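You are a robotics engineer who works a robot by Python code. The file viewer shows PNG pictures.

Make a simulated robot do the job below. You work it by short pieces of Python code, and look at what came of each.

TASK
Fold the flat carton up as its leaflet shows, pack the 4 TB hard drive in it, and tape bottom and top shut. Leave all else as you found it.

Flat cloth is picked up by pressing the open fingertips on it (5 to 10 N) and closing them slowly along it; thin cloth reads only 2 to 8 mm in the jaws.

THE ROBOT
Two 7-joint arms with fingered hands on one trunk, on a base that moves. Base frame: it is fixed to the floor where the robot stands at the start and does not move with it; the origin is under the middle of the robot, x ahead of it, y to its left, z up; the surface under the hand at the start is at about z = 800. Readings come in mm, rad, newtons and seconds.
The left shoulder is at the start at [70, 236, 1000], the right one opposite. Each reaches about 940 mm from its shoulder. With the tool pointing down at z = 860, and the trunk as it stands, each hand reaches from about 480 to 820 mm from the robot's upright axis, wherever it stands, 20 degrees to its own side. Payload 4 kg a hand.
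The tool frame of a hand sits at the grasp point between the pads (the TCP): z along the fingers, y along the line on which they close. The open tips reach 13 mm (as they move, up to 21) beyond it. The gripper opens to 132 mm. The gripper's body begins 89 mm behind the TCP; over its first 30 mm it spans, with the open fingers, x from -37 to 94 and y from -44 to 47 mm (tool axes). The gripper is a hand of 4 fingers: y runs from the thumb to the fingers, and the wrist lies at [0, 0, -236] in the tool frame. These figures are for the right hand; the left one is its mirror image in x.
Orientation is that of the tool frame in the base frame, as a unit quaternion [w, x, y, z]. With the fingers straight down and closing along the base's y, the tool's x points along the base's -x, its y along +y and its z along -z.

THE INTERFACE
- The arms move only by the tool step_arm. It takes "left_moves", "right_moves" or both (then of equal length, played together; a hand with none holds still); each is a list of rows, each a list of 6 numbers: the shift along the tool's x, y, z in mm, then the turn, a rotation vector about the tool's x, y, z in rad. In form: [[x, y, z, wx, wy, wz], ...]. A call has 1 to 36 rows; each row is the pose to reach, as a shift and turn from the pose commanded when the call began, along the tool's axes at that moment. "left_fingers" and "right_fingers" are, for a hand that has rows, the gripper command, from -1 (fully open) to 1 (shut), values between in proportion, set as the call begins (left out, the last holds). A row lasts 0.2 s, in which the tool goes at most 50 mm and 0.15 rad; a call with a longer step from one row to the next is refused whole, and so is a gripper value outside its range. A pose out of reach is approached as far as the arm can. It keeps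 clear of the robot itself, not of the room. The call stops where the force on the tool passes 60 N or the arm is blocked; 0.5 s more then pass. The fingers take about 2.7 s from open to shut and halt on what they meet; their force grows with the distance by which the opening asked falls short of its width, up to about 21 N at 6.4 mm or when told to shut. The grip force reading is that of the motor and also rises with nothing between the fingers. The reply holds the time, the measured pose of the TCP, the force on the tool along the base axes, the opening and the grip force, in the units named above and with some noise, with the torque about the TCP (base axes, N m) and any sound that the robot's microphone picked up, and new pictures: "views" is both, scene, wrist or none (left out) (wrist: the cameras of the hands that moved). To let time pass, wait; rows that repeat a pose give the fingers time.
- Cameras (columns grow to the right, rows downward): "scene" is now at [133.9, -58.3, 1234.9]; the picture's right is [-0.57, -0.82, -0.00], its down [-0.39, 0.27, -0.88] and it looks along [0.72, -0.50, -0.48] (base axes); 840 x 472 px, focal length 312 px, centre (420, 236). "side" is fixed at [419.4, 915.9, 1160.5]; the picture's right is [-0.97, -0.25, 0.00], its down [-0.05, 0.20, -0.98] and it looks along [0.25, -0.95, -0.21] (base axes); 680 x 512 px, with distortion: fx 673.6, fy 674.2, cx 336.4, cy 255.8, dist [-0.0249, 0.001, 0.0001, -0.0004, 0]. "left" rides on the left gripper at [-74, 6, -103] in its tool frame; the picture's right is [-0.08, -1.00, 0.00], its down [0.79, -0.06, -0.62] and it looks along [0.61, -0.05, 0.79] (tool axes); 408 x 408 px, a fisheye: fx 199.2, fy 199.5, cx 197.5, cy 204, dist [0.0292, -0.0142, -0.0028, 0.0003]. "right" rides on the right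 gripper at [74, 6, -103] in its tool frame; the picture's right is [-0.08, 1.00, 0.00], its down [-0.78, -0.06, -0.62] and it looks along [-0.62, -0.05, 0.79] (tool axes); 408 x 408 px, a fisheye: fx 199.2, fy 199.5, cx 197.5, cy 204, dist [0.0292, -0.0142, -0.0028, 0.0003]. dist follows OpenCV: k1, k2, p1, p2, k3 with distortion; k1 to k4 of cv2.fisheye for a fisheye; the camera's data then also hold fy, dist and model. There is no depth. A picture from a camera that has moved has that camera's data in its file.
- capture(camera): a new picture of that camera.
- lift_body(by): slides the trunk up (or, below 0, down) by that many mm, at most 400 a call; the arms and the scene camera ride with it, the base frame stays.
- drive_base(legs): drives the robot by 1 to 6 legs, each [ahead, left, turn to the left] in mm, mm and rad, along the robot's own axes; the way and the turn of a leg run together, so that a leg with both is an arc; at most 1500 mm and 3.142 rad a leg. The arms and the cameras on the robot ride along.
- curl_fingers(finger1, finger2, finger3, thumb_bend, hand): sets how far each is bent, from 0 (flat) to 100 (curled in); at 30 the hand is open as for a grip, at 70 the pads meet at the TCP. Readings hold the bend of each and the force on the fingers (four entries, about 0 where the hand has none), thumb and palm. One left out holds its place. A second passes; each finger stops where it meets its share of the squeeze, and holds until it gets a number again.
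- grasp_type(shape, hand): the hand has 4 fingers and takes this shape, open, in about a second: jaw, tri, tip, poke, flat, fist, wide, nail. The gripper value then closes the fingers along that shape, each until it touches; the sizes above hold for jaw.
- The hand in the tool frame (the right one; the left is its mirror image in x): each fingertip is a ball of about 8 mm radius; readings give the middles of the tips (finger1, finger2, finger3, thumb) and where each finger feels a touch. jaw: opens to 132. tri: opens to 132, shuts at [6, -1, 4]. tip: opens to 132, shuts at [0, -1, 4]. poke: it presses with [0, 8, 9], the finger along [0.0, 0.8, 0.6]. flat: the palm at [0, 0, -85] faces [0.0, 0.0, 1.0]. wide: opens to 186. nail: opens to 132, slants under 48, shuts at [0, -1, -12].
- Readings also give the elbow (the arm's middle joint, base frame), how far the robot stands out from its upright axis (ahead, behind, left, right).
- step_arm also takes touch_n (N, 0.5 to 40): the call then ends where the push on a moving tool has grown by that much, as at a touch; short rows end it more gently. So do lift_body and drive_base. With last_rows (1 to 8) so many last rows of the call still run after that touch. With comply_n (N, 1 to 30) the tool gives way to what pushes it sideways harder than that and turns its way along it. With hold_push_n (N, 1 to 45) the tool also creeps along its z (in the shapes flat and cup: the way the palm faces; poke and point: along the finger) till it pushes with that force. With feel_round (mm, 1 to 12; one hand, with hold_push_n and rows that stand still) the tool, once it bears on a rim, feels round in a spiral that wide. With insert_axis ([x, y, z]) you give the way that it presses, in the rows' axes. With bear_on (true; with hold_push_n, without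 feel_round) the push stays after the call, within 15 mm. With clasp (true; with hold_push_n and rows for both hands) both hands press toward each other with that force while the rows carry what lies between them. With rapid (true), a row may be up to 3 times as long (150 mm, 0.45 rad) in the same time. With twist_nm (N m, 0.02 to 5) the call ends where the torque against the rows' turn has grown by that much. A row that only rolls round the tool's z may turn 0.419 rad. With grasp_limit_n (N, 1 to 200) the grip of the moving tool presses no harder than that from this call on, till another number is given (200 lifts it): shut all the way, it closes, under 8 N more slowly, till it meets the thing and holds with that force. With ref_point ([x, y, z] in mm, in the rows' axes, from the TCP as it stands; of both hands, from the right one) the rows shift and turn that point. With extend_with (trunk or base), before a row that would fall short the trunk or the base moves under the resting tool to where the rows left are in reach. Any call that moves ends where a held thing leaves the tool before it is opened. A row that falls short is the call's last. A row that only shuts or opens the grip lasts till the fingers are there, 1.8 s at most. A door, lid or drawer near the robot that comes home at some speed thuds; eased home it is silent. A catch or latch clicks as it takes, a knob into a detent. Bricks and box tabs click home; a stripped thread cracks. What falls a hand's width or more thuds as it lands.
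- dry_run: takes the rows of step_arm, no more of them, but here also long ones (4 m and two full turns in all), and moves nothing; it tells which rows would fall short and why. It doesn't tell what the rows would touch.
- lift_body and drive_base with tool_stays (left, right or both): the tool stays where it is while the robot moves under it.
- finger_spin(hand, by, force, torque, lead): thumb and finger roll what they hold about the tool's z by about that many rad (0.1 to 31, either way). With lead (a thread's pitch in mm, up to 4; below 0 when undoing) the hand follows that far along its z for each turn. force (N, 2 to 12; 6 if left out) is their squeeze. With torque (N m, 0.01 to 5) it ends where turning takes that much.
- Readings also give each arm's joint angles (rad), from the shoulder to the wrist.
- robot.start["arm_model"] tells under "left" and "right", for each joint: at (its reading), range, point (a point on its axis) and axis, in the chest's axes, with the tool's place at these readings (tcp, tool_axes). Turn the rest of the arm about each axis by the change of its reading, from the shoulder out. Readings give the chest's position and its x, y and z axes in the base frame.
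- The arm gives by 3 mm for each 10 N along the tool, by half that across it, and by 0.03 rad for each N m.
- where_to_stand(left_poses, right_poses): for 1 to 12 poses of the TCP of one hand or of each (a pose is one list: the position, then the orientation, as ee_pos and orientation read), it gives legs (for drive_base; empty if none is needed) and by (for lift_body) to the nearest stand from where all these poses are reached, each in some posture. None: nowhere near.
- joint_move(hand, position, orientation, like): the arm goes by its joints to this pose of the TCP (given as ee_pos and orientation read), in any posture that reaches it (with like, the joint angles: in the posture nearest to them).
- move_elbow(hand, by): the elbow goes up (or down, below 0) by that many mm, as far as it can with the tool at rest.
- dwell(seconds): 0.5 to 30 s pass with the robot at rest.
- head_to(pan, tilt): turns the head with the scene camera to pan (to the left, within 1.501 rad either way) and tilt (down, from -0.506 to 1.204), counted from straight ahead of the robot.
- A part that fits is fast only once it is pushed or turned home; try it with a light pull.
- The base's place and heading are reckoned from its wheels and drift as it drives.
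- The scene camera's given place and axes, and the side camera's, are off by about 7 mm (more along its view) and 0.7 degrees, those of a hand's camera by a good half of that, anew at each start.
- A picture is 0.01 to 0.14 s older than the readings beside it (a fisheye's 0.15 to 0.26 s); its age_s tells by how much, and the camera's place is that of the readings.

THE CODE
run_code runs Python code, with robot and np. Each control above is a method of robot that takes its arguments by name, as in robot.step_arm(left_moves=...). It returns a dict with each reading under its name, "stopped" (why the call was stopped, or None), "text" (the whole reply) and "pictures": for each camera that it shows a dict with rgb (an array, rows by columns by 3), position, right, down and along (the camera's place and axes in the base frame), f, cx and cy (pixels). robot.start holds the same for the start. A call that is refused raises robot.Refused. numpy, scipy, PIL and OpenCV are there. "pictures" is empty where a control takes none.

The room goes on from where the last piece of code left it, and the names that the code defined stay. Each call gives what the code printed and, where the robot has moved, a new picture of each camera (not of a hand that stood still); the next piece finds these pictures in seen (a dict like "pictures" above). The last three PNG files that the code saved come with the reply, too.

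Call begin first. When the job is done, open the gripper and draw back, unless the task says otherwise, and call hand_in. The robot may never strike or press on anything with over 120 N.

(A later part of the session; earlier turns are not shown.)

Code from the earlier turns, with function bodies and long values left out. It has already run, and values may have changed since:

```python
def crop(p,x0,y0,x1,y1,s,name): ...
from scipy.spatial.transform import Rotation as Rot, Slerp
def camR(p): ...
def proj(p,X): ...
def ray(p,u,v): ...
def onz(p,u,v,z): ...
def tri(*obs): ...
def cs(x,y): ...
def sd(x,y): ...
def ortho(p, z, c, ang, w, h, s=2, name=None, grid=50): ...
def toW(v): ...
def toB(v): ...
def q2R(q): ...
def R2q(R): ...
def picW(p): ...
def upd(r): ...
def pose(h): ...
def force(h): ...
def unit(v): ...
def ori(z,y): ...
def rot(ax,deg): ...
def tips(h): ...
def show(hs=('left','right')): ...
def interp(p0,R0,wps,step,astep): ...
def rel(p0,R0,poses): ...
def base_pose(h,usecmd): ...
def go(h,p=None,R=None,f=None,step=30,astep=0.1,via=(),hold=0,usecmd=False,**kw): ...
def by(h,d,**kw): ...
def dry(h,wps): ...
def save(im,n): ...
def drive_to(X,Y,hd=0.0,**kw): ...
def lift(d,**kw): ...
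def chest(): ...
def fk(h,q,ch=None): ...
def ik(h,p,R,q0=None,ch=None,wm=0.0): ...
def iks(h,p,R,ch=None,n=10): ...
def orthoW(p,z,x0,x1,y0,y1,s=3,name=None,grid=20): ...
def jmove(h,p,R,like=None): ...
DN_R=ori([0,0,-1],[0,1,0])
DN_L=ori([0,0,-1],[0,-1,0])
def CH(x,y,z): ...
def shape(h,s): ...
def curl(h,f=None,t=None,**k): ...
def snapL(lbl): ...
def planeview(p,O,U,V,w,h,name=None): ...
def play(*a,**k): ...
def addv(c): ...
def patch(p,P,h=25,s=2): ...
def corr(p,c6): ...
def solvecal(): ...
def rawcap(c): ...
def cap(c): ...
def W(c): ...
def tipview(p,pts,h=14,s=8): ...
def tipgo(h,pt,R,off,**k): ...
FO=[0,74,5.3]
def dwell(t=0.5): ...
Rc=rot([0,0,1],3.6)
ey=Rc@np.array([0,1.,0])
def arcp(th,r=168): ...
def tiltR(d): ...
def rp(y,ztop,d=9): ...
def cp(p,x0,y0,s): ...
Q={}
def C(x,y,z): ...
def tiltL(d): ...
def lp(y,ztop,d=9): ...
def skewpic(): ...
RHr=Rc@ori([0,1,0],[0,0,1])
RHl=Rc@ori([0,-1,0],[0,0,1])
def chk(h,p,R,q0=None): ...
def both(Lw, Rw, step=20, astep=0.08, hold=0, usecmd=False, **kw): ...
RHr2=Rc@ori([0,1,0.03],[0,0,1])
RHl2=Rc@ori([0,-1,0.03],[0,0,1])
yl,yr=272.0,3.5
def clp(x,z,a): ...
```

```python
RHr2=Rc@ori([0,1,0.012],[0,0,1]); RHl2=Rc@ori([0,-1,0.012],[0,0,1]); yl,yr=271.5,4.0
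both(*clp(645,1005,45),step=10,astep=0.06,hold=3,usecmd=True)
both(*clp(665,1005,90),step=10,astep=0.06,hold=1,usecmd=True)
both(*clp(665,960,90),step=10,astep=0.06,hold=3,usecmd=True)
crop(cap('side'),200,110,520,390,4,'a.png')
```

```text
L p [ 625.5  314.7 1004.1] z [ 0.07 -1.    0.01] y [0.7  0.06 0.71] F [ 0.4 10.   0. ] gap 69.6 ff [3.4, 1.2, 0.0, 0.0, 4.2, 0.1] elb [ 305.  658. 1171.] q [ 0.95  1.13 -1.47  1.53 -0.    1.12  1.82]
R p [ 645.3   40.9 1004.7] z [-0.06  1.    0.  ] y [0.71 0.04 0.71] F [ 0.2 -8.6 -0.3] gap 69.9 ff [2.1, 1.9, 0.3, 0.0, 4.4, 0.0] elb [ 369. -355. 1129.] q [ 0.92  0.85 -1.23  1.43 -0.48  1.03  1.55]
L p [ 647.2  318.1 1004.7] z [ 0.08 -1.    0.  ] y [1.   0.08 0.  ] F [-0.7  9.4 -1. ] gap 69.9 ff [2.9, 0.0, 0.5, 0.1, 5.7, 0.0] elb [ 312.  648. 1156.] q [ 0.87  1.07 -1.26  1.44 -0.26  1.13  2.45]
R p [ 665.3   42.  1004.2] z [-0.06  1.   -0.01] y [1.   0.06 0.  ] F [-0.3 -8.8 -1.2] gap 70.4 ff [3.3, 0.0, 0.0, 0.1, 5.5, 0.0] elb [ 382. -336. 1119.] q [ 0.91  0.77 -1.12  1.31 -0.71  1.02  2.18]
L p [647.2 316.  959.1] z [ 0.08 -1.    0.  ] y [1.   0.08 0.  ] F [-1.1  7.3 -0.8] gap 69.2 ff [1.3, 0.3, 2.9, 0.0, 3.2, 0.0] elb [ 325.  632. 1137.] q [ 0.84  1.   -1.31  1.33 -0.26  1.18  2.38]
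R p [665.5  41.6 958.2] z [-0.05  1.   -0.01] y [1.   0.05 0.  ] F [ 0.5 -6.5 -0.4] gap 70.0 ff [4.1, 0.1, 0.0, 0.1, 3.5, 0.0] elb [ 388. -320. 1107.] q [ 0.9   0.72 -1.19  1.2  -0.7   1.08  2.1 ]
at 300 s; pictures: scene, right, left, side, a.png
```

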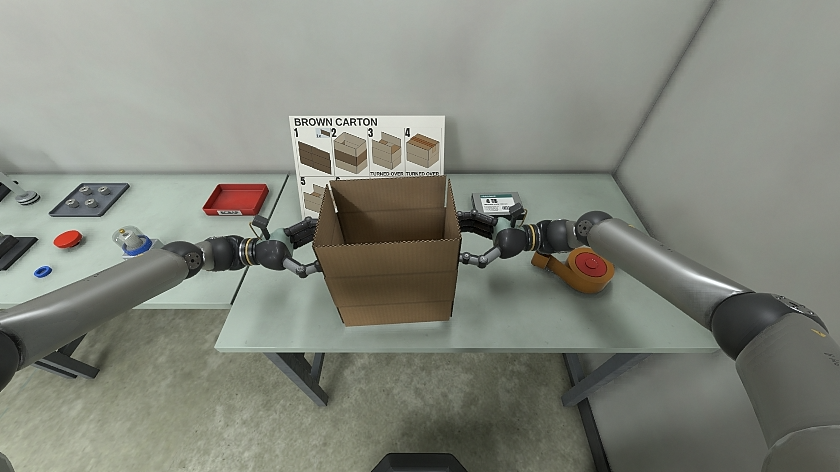

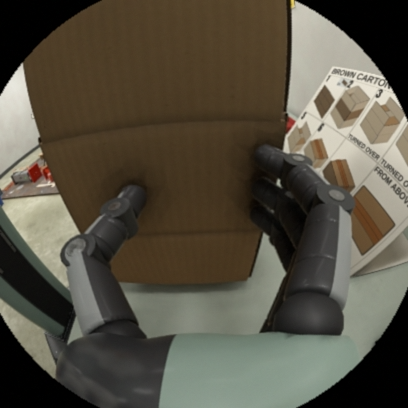

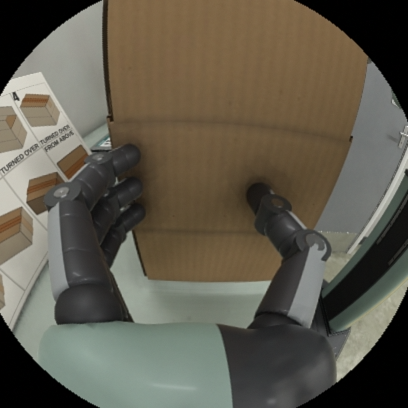

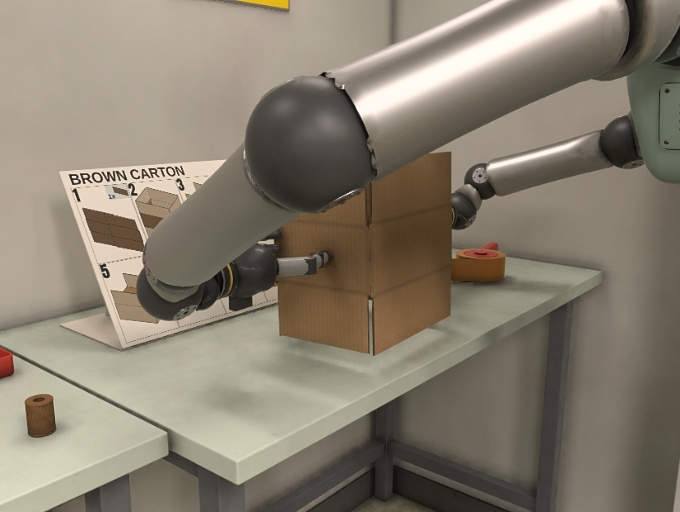

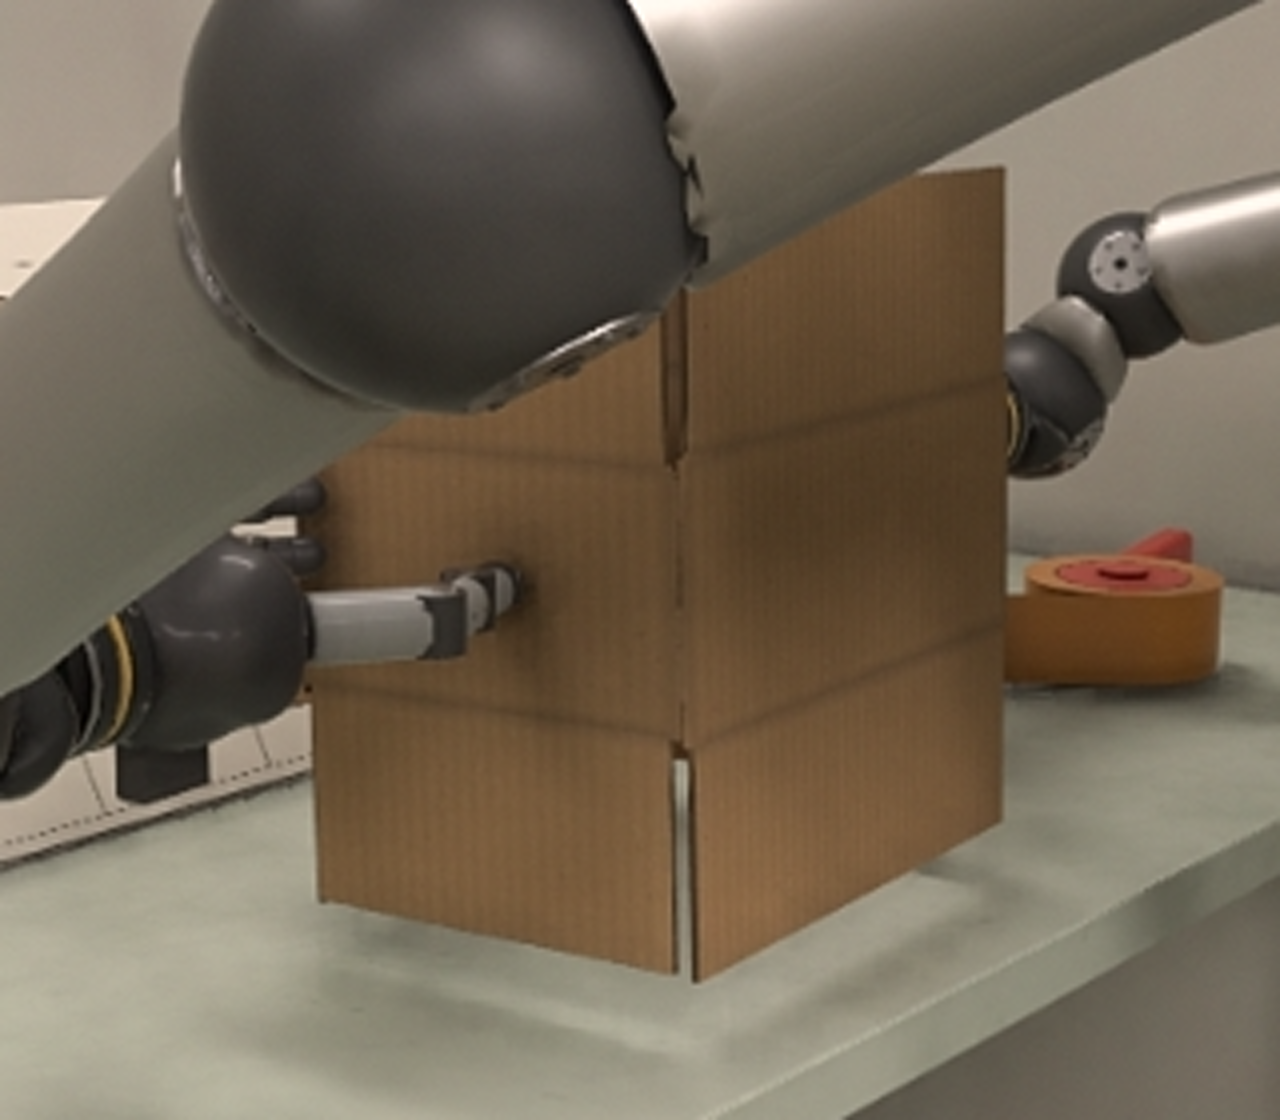

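```python
both(*clp(688,948,90),step=10,usecmd=True,quiet=True)
both(*clp(688,930,90),step=1.5,usecmd=True,touch_n=2.5)
l,r_=pose('left'),pose('right')
both([(l[0]+ey*6,l[1]),(l[0]+ey*40,l[1])],[(r_[0]-ey*6,r_[1]),(r_[0]-ey*40,r_[1])],step=6,hold=2,quiet=True)
sc=cap('scene'); orthoW(sc,1073,530,770,20,340,4,'a.png',grid=20);
```

```text
L p [669.8 319.7 939.1] z [ 0.07 -1.    0.  ] y [1.   0.07 0.  ] F [ 0.4  0.6 -0.5] gap 70.5 ff [0.0, 0.0, 0.0, 0.0, 1.0, 0.0] elb [ 347.  610. 1131.] q [ 0.89  0.91 -1.36  1.16 -0.28  1.25  2.34]
R p [687.3  44.1 939.2] z [-0.06  1.   -0.01] y [1.   0.06 0.  ] F [ 0.7 -1.7 -0.4] gap 69.6 ff [0.2, 0.0, 0.1, 0.0, 0.9, 0.1] elb [ 412. -291. 1109.] q [ 0.97  0.62 -1.31  1.   -0.69  1.18  2.05]
STOPPED: stopped in row 8 (left hand): the force on the tool changed by as much as was asked; the commanded pose now lies on the row's line, as far along as the tool got
at 305 s; pictures: scene, right, left, side, a.png
```

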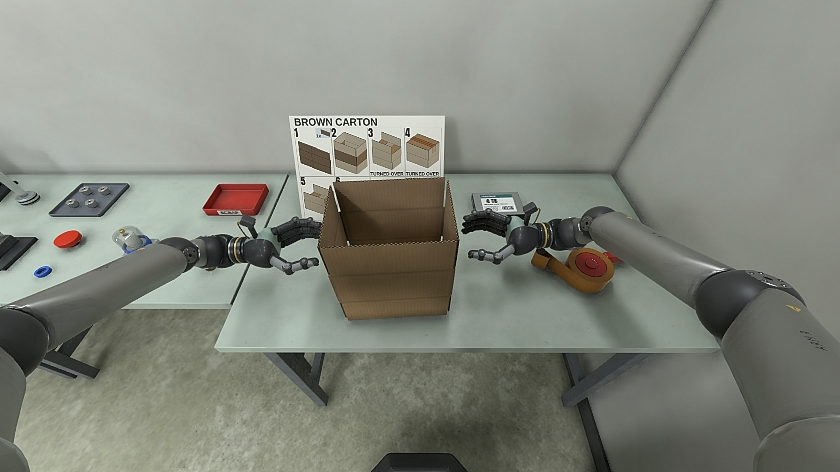

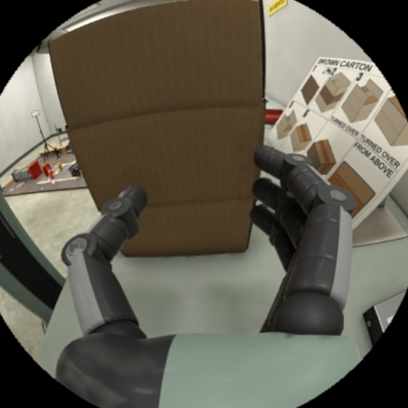

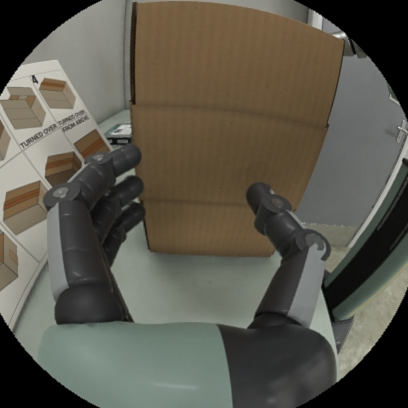

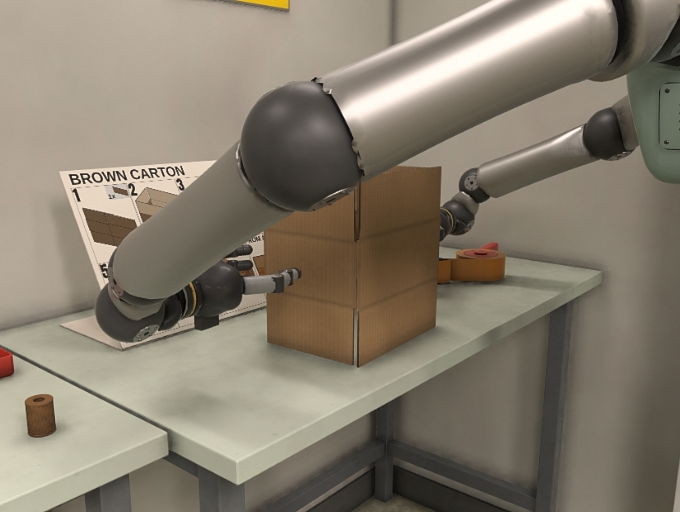

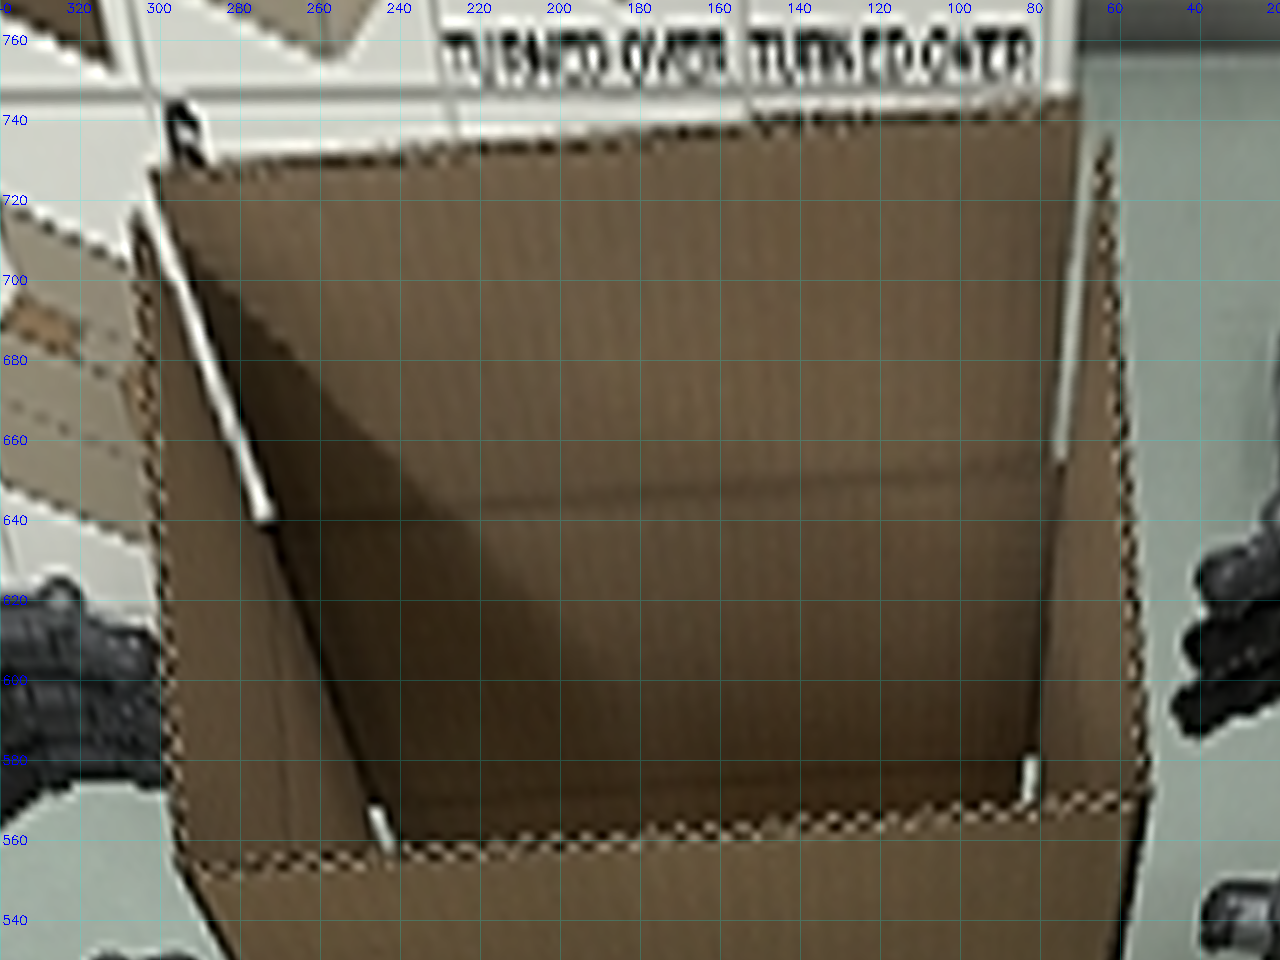

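```python
BX=dict(c=np.array([649,180,0.]),yaw=4.0)
def Rb(): return rot([0,0,1],BX['yaw'])
def Bp(x,y,z): return BX['c']+Rb()@np.array([x,y,z],float)
def Bi(P): return (np.array(P)-BX['c'])@Rb()
def flap_tip(half,zc,phi,rho=62,off=10):
    a=np.radians(phi); return half-rho*np.sin(a)+off*np.cos(a), zc+rho*np.cos(a)+off*np.sin(a)
def fpose(h,x,yy,z,R=None):
    s=1 if h=='left' else -1
    if R is None: R=Rb()@(DN_L if h=='left' else DN_R)
    return (Bp(x,s*yy,z)-R@FO,R)
both([(Bp(0,230,1000),Rb()@ori([0,-1,-0.3],[1,0,0])),(Bp(0,250,1060),Rb()@ori([0,-1,-1],[0,0,1])),fpose('left',20,160,1046)],
     [(Bp(0,-230,1000),Rb()@ori([0,1,-0.3],[1,0,0])),(Bp(0,-250,1060),Rb()@ori([0,1,-1],[0,0,1])),fpose('right',20,-(-160),1046)],step=30,astep=0.1,fl=-1,fr=-1,hold=2)
print(Bi(tips('left')),Bi(tips('right')))
```

```text
L p [ 653.2  415.  1052.9] z [ 0.  0. -1.] y [ 0.07 -1.   -0.  ] F [-0.2  0.5  0. ] gap 132.0 ff [0.1, 0.0, 0.0, 0.1, 0.1, 0.0] elb [ 406.  560. 1423.] q [ 2.19  0.69 -2.24  1.67 -1.28  0.43  0.95]
R p [ 685.5  -51.5 1051.6] z [ 0. -0. -1.] y [-0.07  1.   -0.  ] F [ 1.5 -0.1  0. ] gap 131.9 ff [0.1, 0.0, 0.1, 0.0, 0.0, 0.0] elb [ 454. -233. 1421.] q [ 2.08  0.43 -2.12  1.52 -1.27  0.47  0.96]
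[[  -2.54  160.55 1046.98]
 [  20.97  160.26 1046.06]
 [  43.46  160.97 1047.83]
 [  21.04  308.95 1049.35]] [[  -3.31 -159.17 1045.63]
 [  19.48 -159.12 1047.38]
 [  42.09 -159.37 1045.73]
 [  20.34 -308.41 1047.52]]
at 311 s; pictures: scene, right, left, side
```

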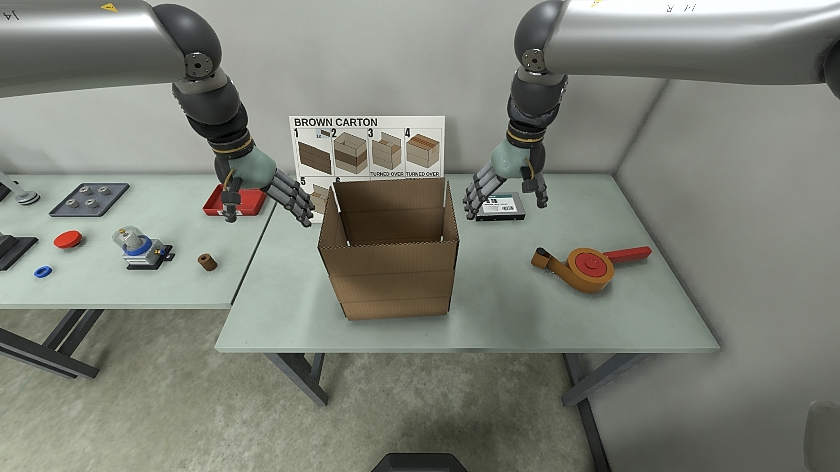

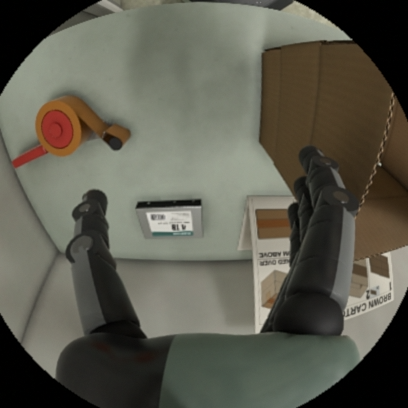

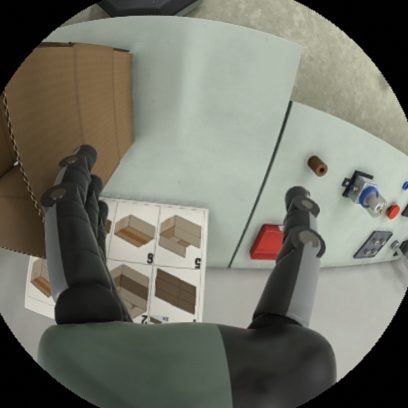

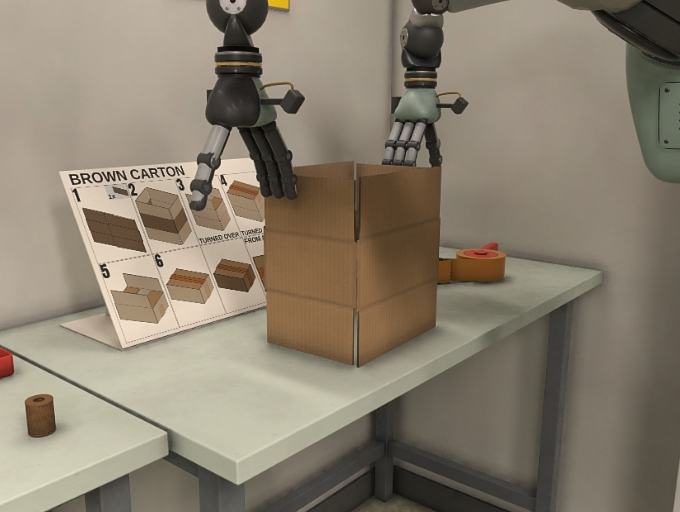

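```python
def foldrows(half,zc,phis,x=20,rho=62):
    L=[fpose('left',x,*flap_tip(half,zc,p,rho)) for p in phis]; R=[fpose('right',x,*flap_tip(half,zc,p,rho)) for p in phis]; return L,R
both([fpose('left',20,138,1046)],[fpose('right',20,138,1046)],step=8,quiet=True)
L,R=foldrows(121.5,984,np.r_[np.linspace(0,60,16),60,60])
play(L=L,R=R,usecmd=True,touch_n=6)
crop(cap('scene'),270,140,520,340,4,'a.png')
```

```text
L p [ 658.4  327.8 1030. ] z [-0.01 -0.01 -1.  ] y [ 0.07 -1.    0.01] F [-0.2  2.5  3.2] gap 131.9 ff [0.0, 0.0, 3.6, 0.0, 0.0, 0.0] elb [ 439.  514. 1415.] q [ 2.09  0.54 -2.15  1.66 -1.22  0.42  1.13]
R p [ 679.7   35.2 1029.6] z [-0.    0.01 -1.  ] y [-0.07  1.    0.01] F [ 0.4 -1.6  3.7] gap 131.7 ff [1.1, 2.4, 0.0, 0.1, 0.0, 0.0] elb [ 479. -175. 1402.] q [ 2.    0.26 -2.05  1.46 -1.24  0.45  1.11]
at 316 s; pictures: scene, right, left, side, a.png
```

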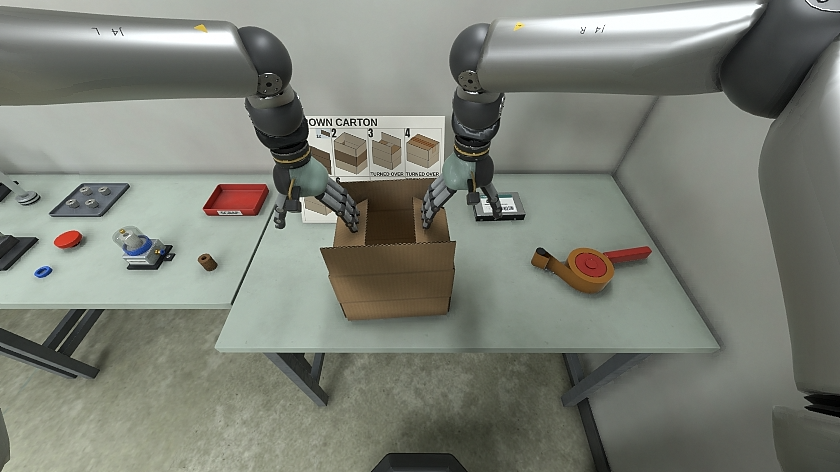

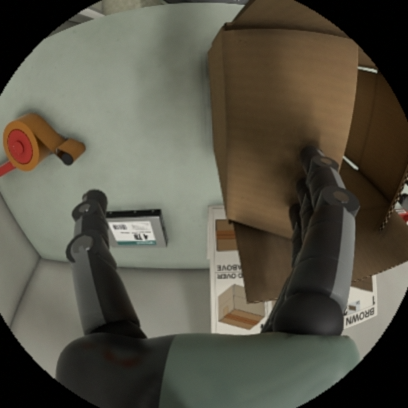

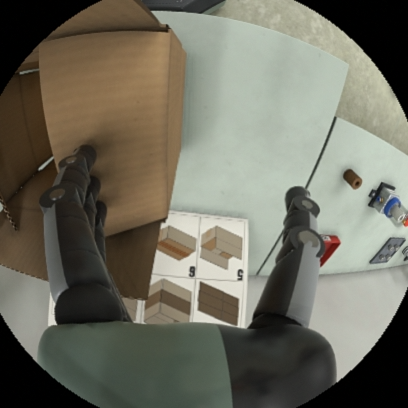

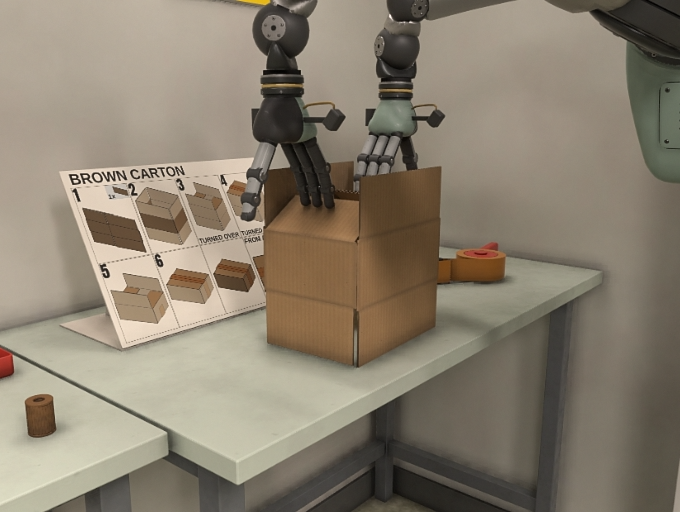

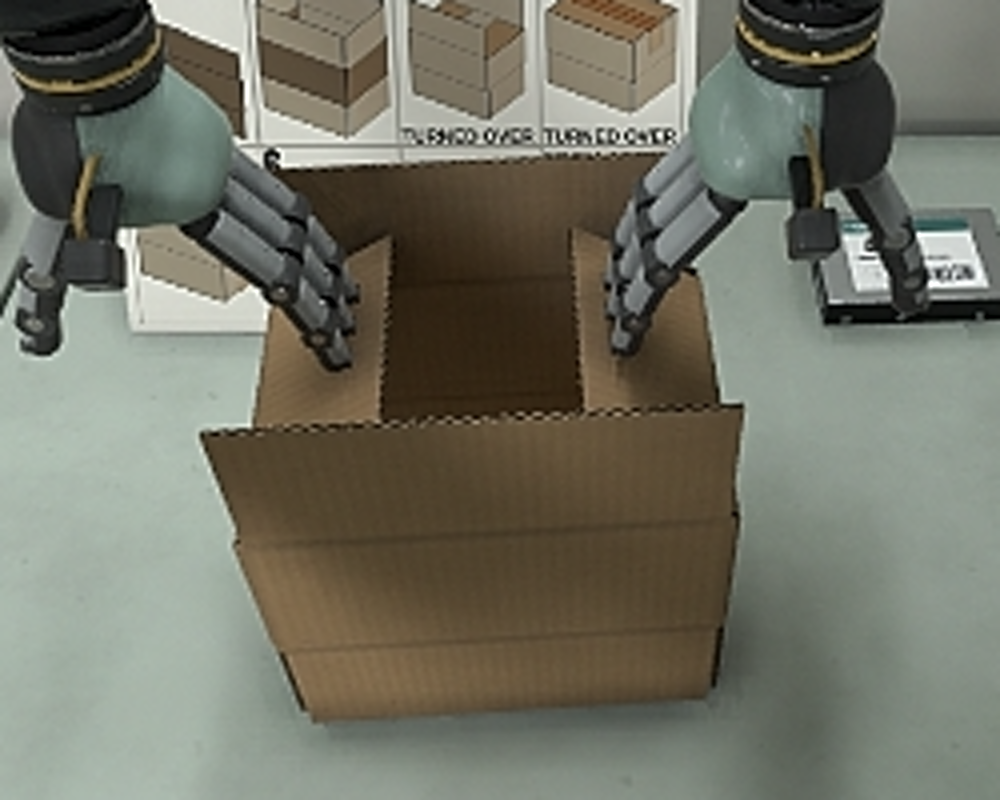

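```python
L,R=foldrows(121.5,984,np.r_[np.linspace(63,90,8),90,90]); play(L=L,R=R,usecmd=True,touch_n=5)
L,R=foldrows(121.5,984,np.r_[np.linspace(93,112,7),112,112]); r=play(L=L,R=R,usecmd=True,touch_n=5)
dwell(1.5); show()
crop(cap('scene'),270,140,520,340,4,'a.png')
L,R=foldrows(121.5,984,np.r_[np.linspace(108,40,14),40,40]); play(L=L,R=R)
crop(cap('scene'),270,140,520,340,4,'b.png')
```

```text
L p [ 659.8  314.3 1000.8] z [-0.01 -0.01 -1.  ] y [ 0.07 -1.    0.01] F [0.7 0.1 2.8] gap 131.4 ff [1.1, 0.3, 1.4, 0.1, 0.1, 0.0] elb [ 451.  509. 1398.] q [ 2.02  0.51 -2.15  1.65 -1.19  0.37  1.16]
R p [ 678.9   48.6 1001.3] z [ 0.    0.01 -1.  ] y [-0.07  1.    0.01] F [-0.5 -2.   3. ] gap 131.8 ff [0.6, 1.0, 1.5, 0.0, 0.0, 0.0] elb [ 486. -164. 1386.] q [ 1.94  0.23 -2.05  1.45 -1.22  0.41  1.14]
L p [659.3 315.4 976.6] z [-0.01 -0.01 -1.  ] y [ 0.07 -1.    0.01] F [-0.1 -0.2  3.9] gap 132.2 ff [0.8, 1.0, 0.9, 0.0, 0.1, 0.1] elb [ 456.  501. 1382.] q [ 1.98  0.51 -2.15  1.64 -1.16  0.33  1.16]
R p [678.2  49.2 976.4] z [ 0.    0.01 -1.  ] y [-0.07  1.    0.01] F [-0.5 -0.7  3.5] gap 131.8 ff [0.9, 0.7, 1.5, 0.0, 0.0, 0.0] elb [ 489. -167. 1371.] q [ 1.9   0.23 -2.06  1.45 -1.19  0.37  1.14]
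L p [659.3 315.2 976.3] z [-0.01 -0.01 -1.  ] y [ 0.07 -1.    0.01] F [-0.7 -1.8  1.9] gap 131.6 ff [0.6, 0.9, 1.3, 0.0, 0.0, 0.0] elb [ 460.  505. 1380.] q [ 1.98  0.51 -2.15  1.64 -1.16  0.33  1.16]
R p [678.2  49.3 976.1] z [ 0.    0.01 -1.  ] y [-0.07  1.    0.01] F [-0.6  0.2  3. ] gap 131.7 ff [0.7, 1.0, 1.0, 0.1, 0.0, 0.0] elb [ 489. -167. 1371.] q [ 1.9   0.23 -2.06  1.45 -1.19  0.37  1.14]
L p [ 658.   345.1 1042.4] z [ 0.  0. -1.] y [ 0.07 -1.   -0.  ] F [0.6 0.3 0.1] gap 131.6 ff [0.0, 0.1, 0.0, 0.0, 0.0, 0.1] elb [ 431.  526. 1419.] q [ 2.12  0.56 -2.16  1.67 -1.26  0.42  1.1 ]
R p [ 681.4   15.3 1042.1] z [-0. -0. -1.] y [-0.07  1.   -0.  ] F [-0.4 -0.3 -0.9] gap 131.9 ff [0.0, 0.0, 0.0, 0.1, 0.0, 0.1] elb [ 475. -185. 1414.] q [ 2.03  0.29 -2.06  1.47 -1.27  0.47  1.08]
at 325 s; pictures: scene, right, left, side, a.png, b.png
```

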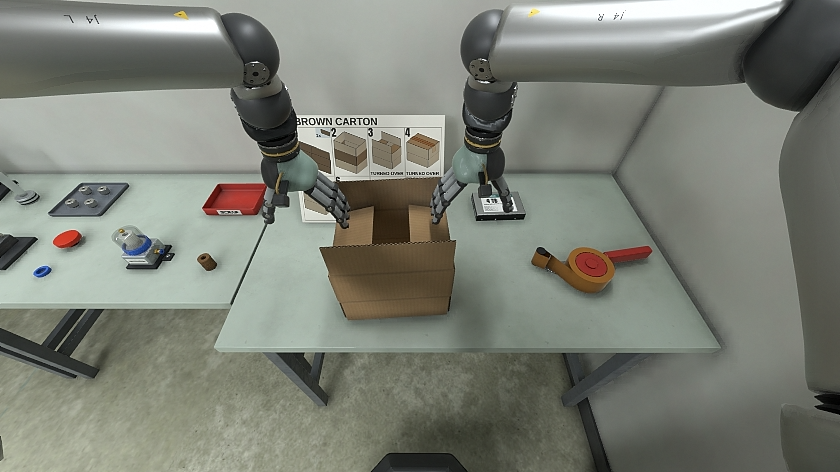

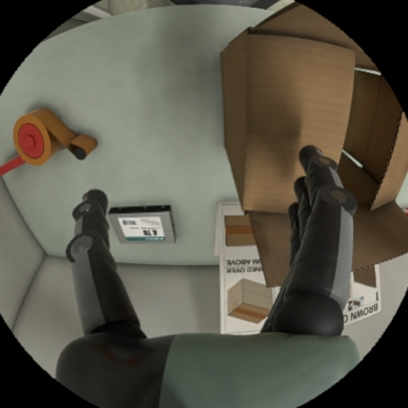

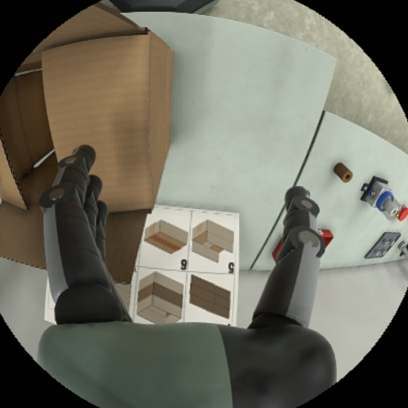

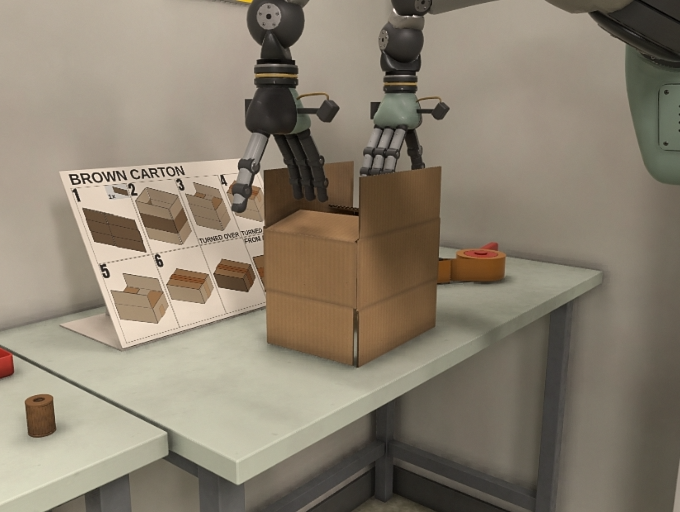

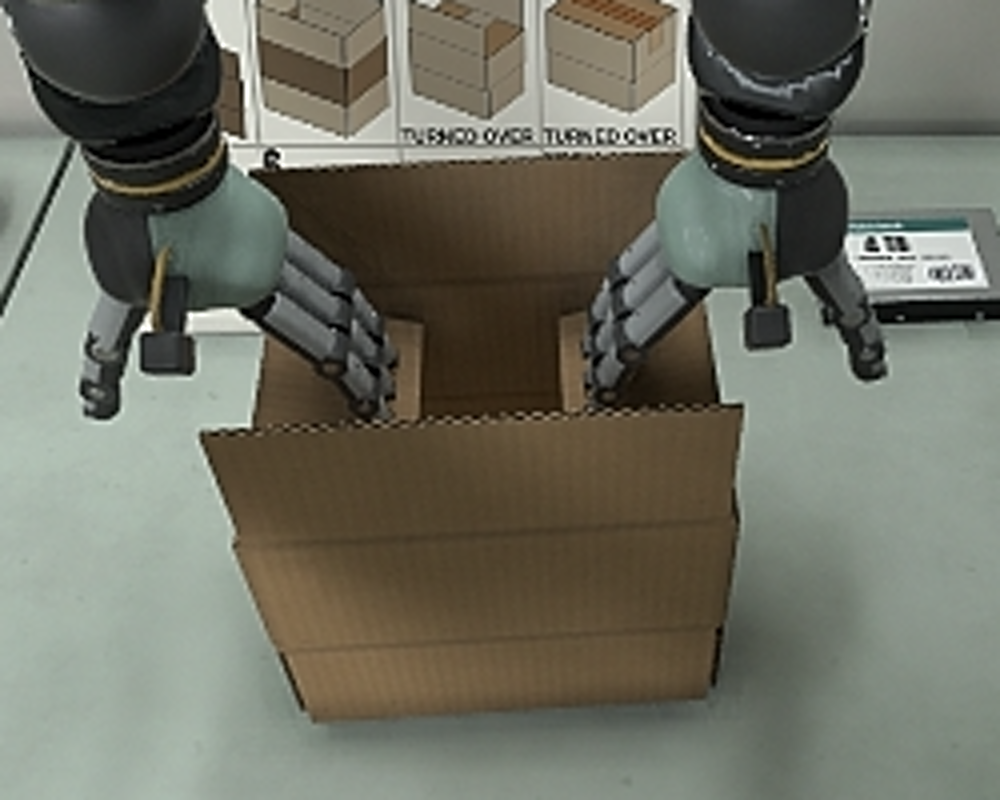

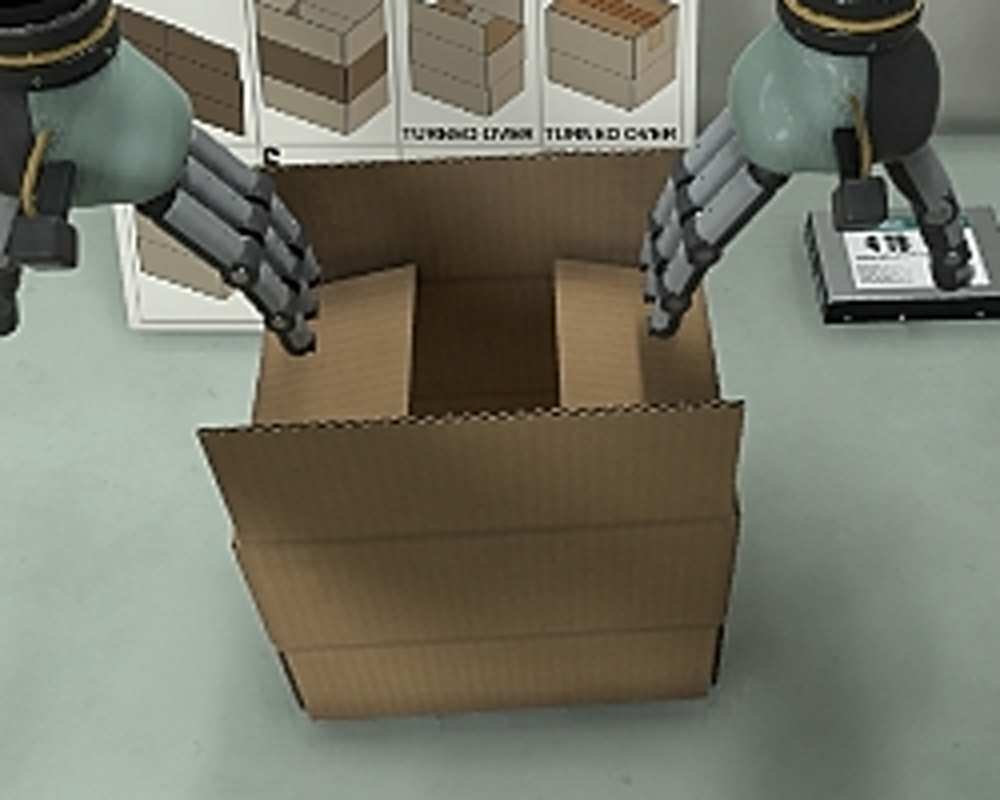

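```python
L,R=foldrows(121.5,984,np.r_[np.linspace(48,110,12),np.linspace(113,125,5),125,125]); r=play(L=L,R=R,usecmd=True,touch_n=7)
dwell(2); show()
L,R=foldrows(121.5,984,np.r_[np.linspace(120,40,14)]); play(L=L,R=R,quiet=True)
both([fpose('left',20,170,1120)],[fpose('right',20,170,1120)],step=25,hold=2,quiet=True)
sc,sd_=cap('scene'),cap('side')
crop(sc,290,150,490,330,6,'a.png'); crop(sd_,240,140,470,380,5,'b.png')
```

```text
L p [659.1 319.4 961.6] z [ 0. -0. -1.] y [ 0.07 -1.    0.  ] F [-1.1 -0.6  3. ] gap 131.6 ff [1.4, 0.8, 1.0, 0.1, 0.0, 0.1] elb [ 460.  503. 1380.] q [ 1.96  0.52 -2.17  1.65 -1.14  0.3   1.16]
R p [677.4  40.4 961.8] z [-0.  0. -1.] y [-0.07  1.    0.  ] F [0.5 1.  2.6] gap 131.5 ff [0.9, 1.3, 1.2, 0.1, 0.1, 0.1] elb [ 493. -170. 1368.] q [ 1.89  0.23 -2.09  1.45 -1.16  0.36  1.14]
L p [659.7 320.4 961.3] z [ 0.  0. -1.] y [ 0.07 -1.   -0.  ] F [-0.4 -2.7  1.7] gap 132.2 ff [1.1, 0.8, 0.8, 0.0, 0.0, 0.0] elb [ 460.  503. 1380.] q [ 1.96  0.52 -2.17  1.65 -1.14  0.3   1.17]
R p [677.4  40.4 961.5] z [-0.  0. -1.] y [-0.07  1.    0.  ] F [0.5 0.3 3.9] gap 131.8 ff [1.1, 0.9, 1.0, 0.0, 0.1, 0.1] elb [ 493. -170. 1368.] q [ 1.89  0.23 -2.09  1.45 -1.16  0.36  1.14]
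at 337 s; pictures: scene, right, left, side, a.png, b.png
```

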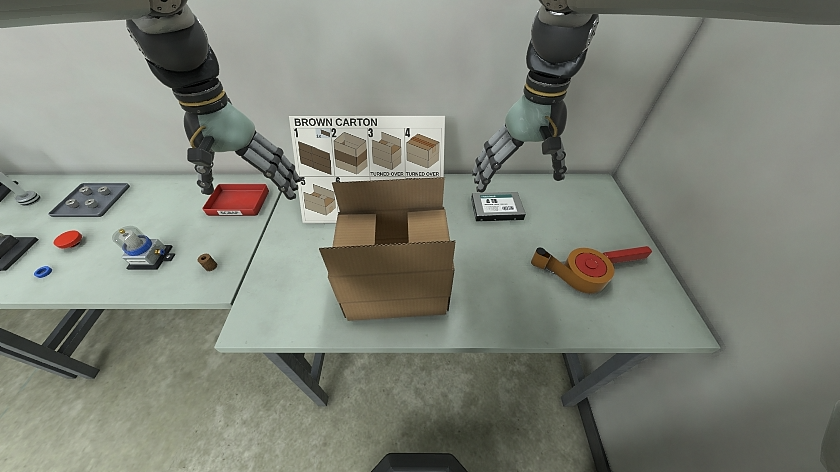

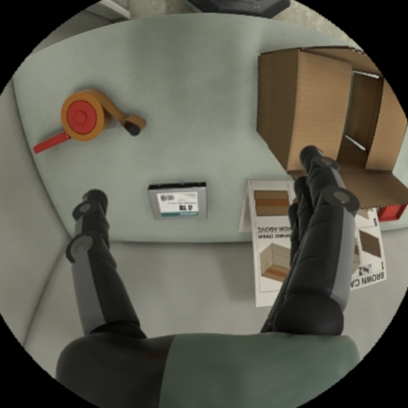

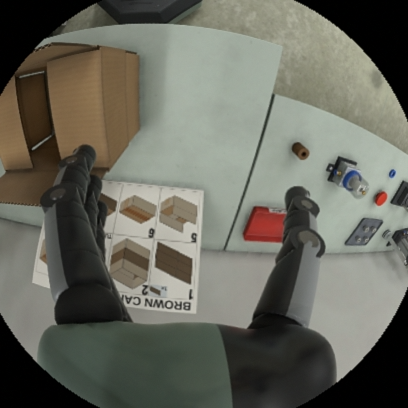

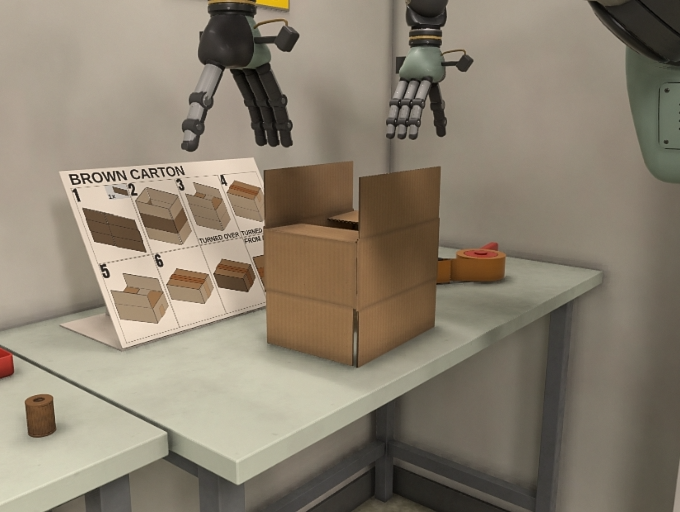

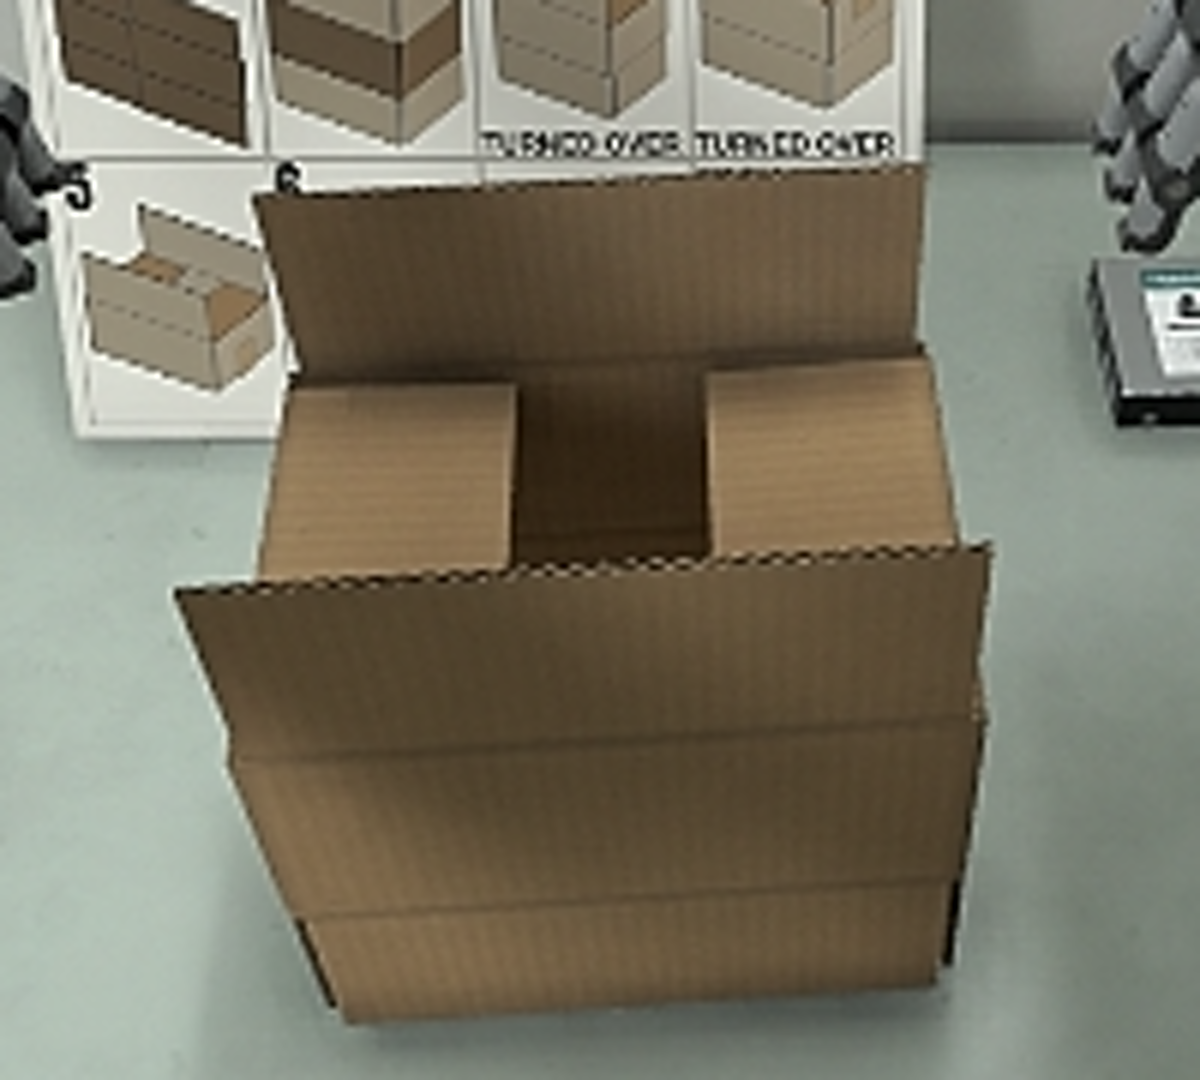

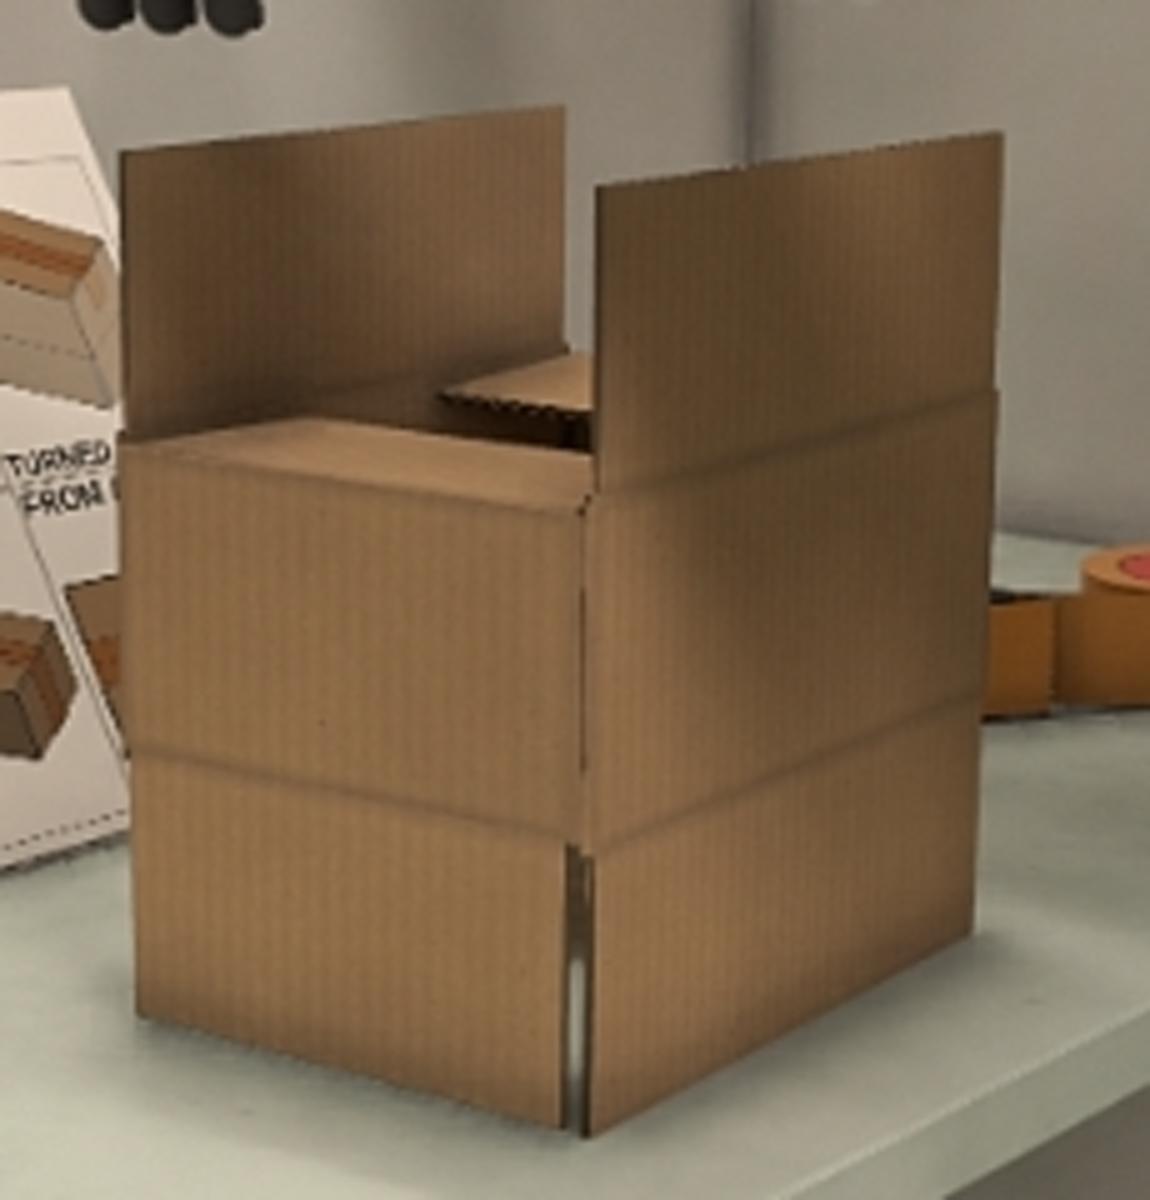

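```python
A=cp(sc,290,150,6); B=cp(sd_,240,140,5)
pts={'topNL':((175,592),(598,185)),'topNR':((993,543),(1002,131)),'topFL':((255,196),(122,151)),'topFR':((926,166),(565,106)),
'crNL':((230,765),(588,495)),'crNR':((987,715),(997,390)),'crFL':((293,376),(120,433)),'crFR':((920,345),(567,345)),'minL_tipF':((517,385),(318,417)),'minR_tipF':((707,374),(437,395)),
'botNL':((343,1023),(587,1137)),'botNR':((937,985),(972,933)),'lowcrNL':((300,918),(588,853))}
for n,(a,b) in pts.items():
    Q[n],e=tri(A(*a),B(*b)); print(n,Q[n],e,'box',Bi(Q[n]))
```

```text
topNL [ 552.59  293.44 1072.66] [1.1, 1.1] box [ -88.26  119.89 1072.66]
topNR [ 570.58   58.85 1073.12] [0.4, 0.4] box [ -86.68 -115.39 1073.12]
topFL [ 726.3   303.61 1072.88] [0.1, 0.1] box [  85.74  117.92 1072.88]
topFR [ 742.93   70.8  1073.3 ] [0.8, 0.8] box [  86.08 -115.49 1073.3 ]
crNL [551.14 296.76 987.9 ] [2.1, 2.1] box [-89.48 123.3  987.9 ]
crNR [571.18  53.75 986.97] [0.4, 0.4] box [ -86.43 -120.52  986.97]
crFL [724.96 307.34 987.63] [0.5, 0.5] box [ 84.66 121.73 987.63]
crFR [742.68  68.28 987.49] [0.5, 0.5] box [  85.66 -117.99  987.49]
minL_tipF [723.46 221.95 983.06] [1.0, 1.0] box [ 77.21  36.65 983.06]
minR_tipF [733.82 150.3  980.06] [0.4, 0.4] box [ 82.54 -35.54 980.06]
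botNL [552.39 293.59 801.2 ] [0.9, 0.9] box [-88.45 120.05 801.2 ]
botNR [570.45  58.3  800.01] [0.3, 0.3] box [ -86.85 -115.93  800.01]
lowcrNL [552.36 294.23 885.76] [1.3, 1.3] box [-88.44 120.69 885.76]
at 337 s; pictures: none, as the robot has not moved
```

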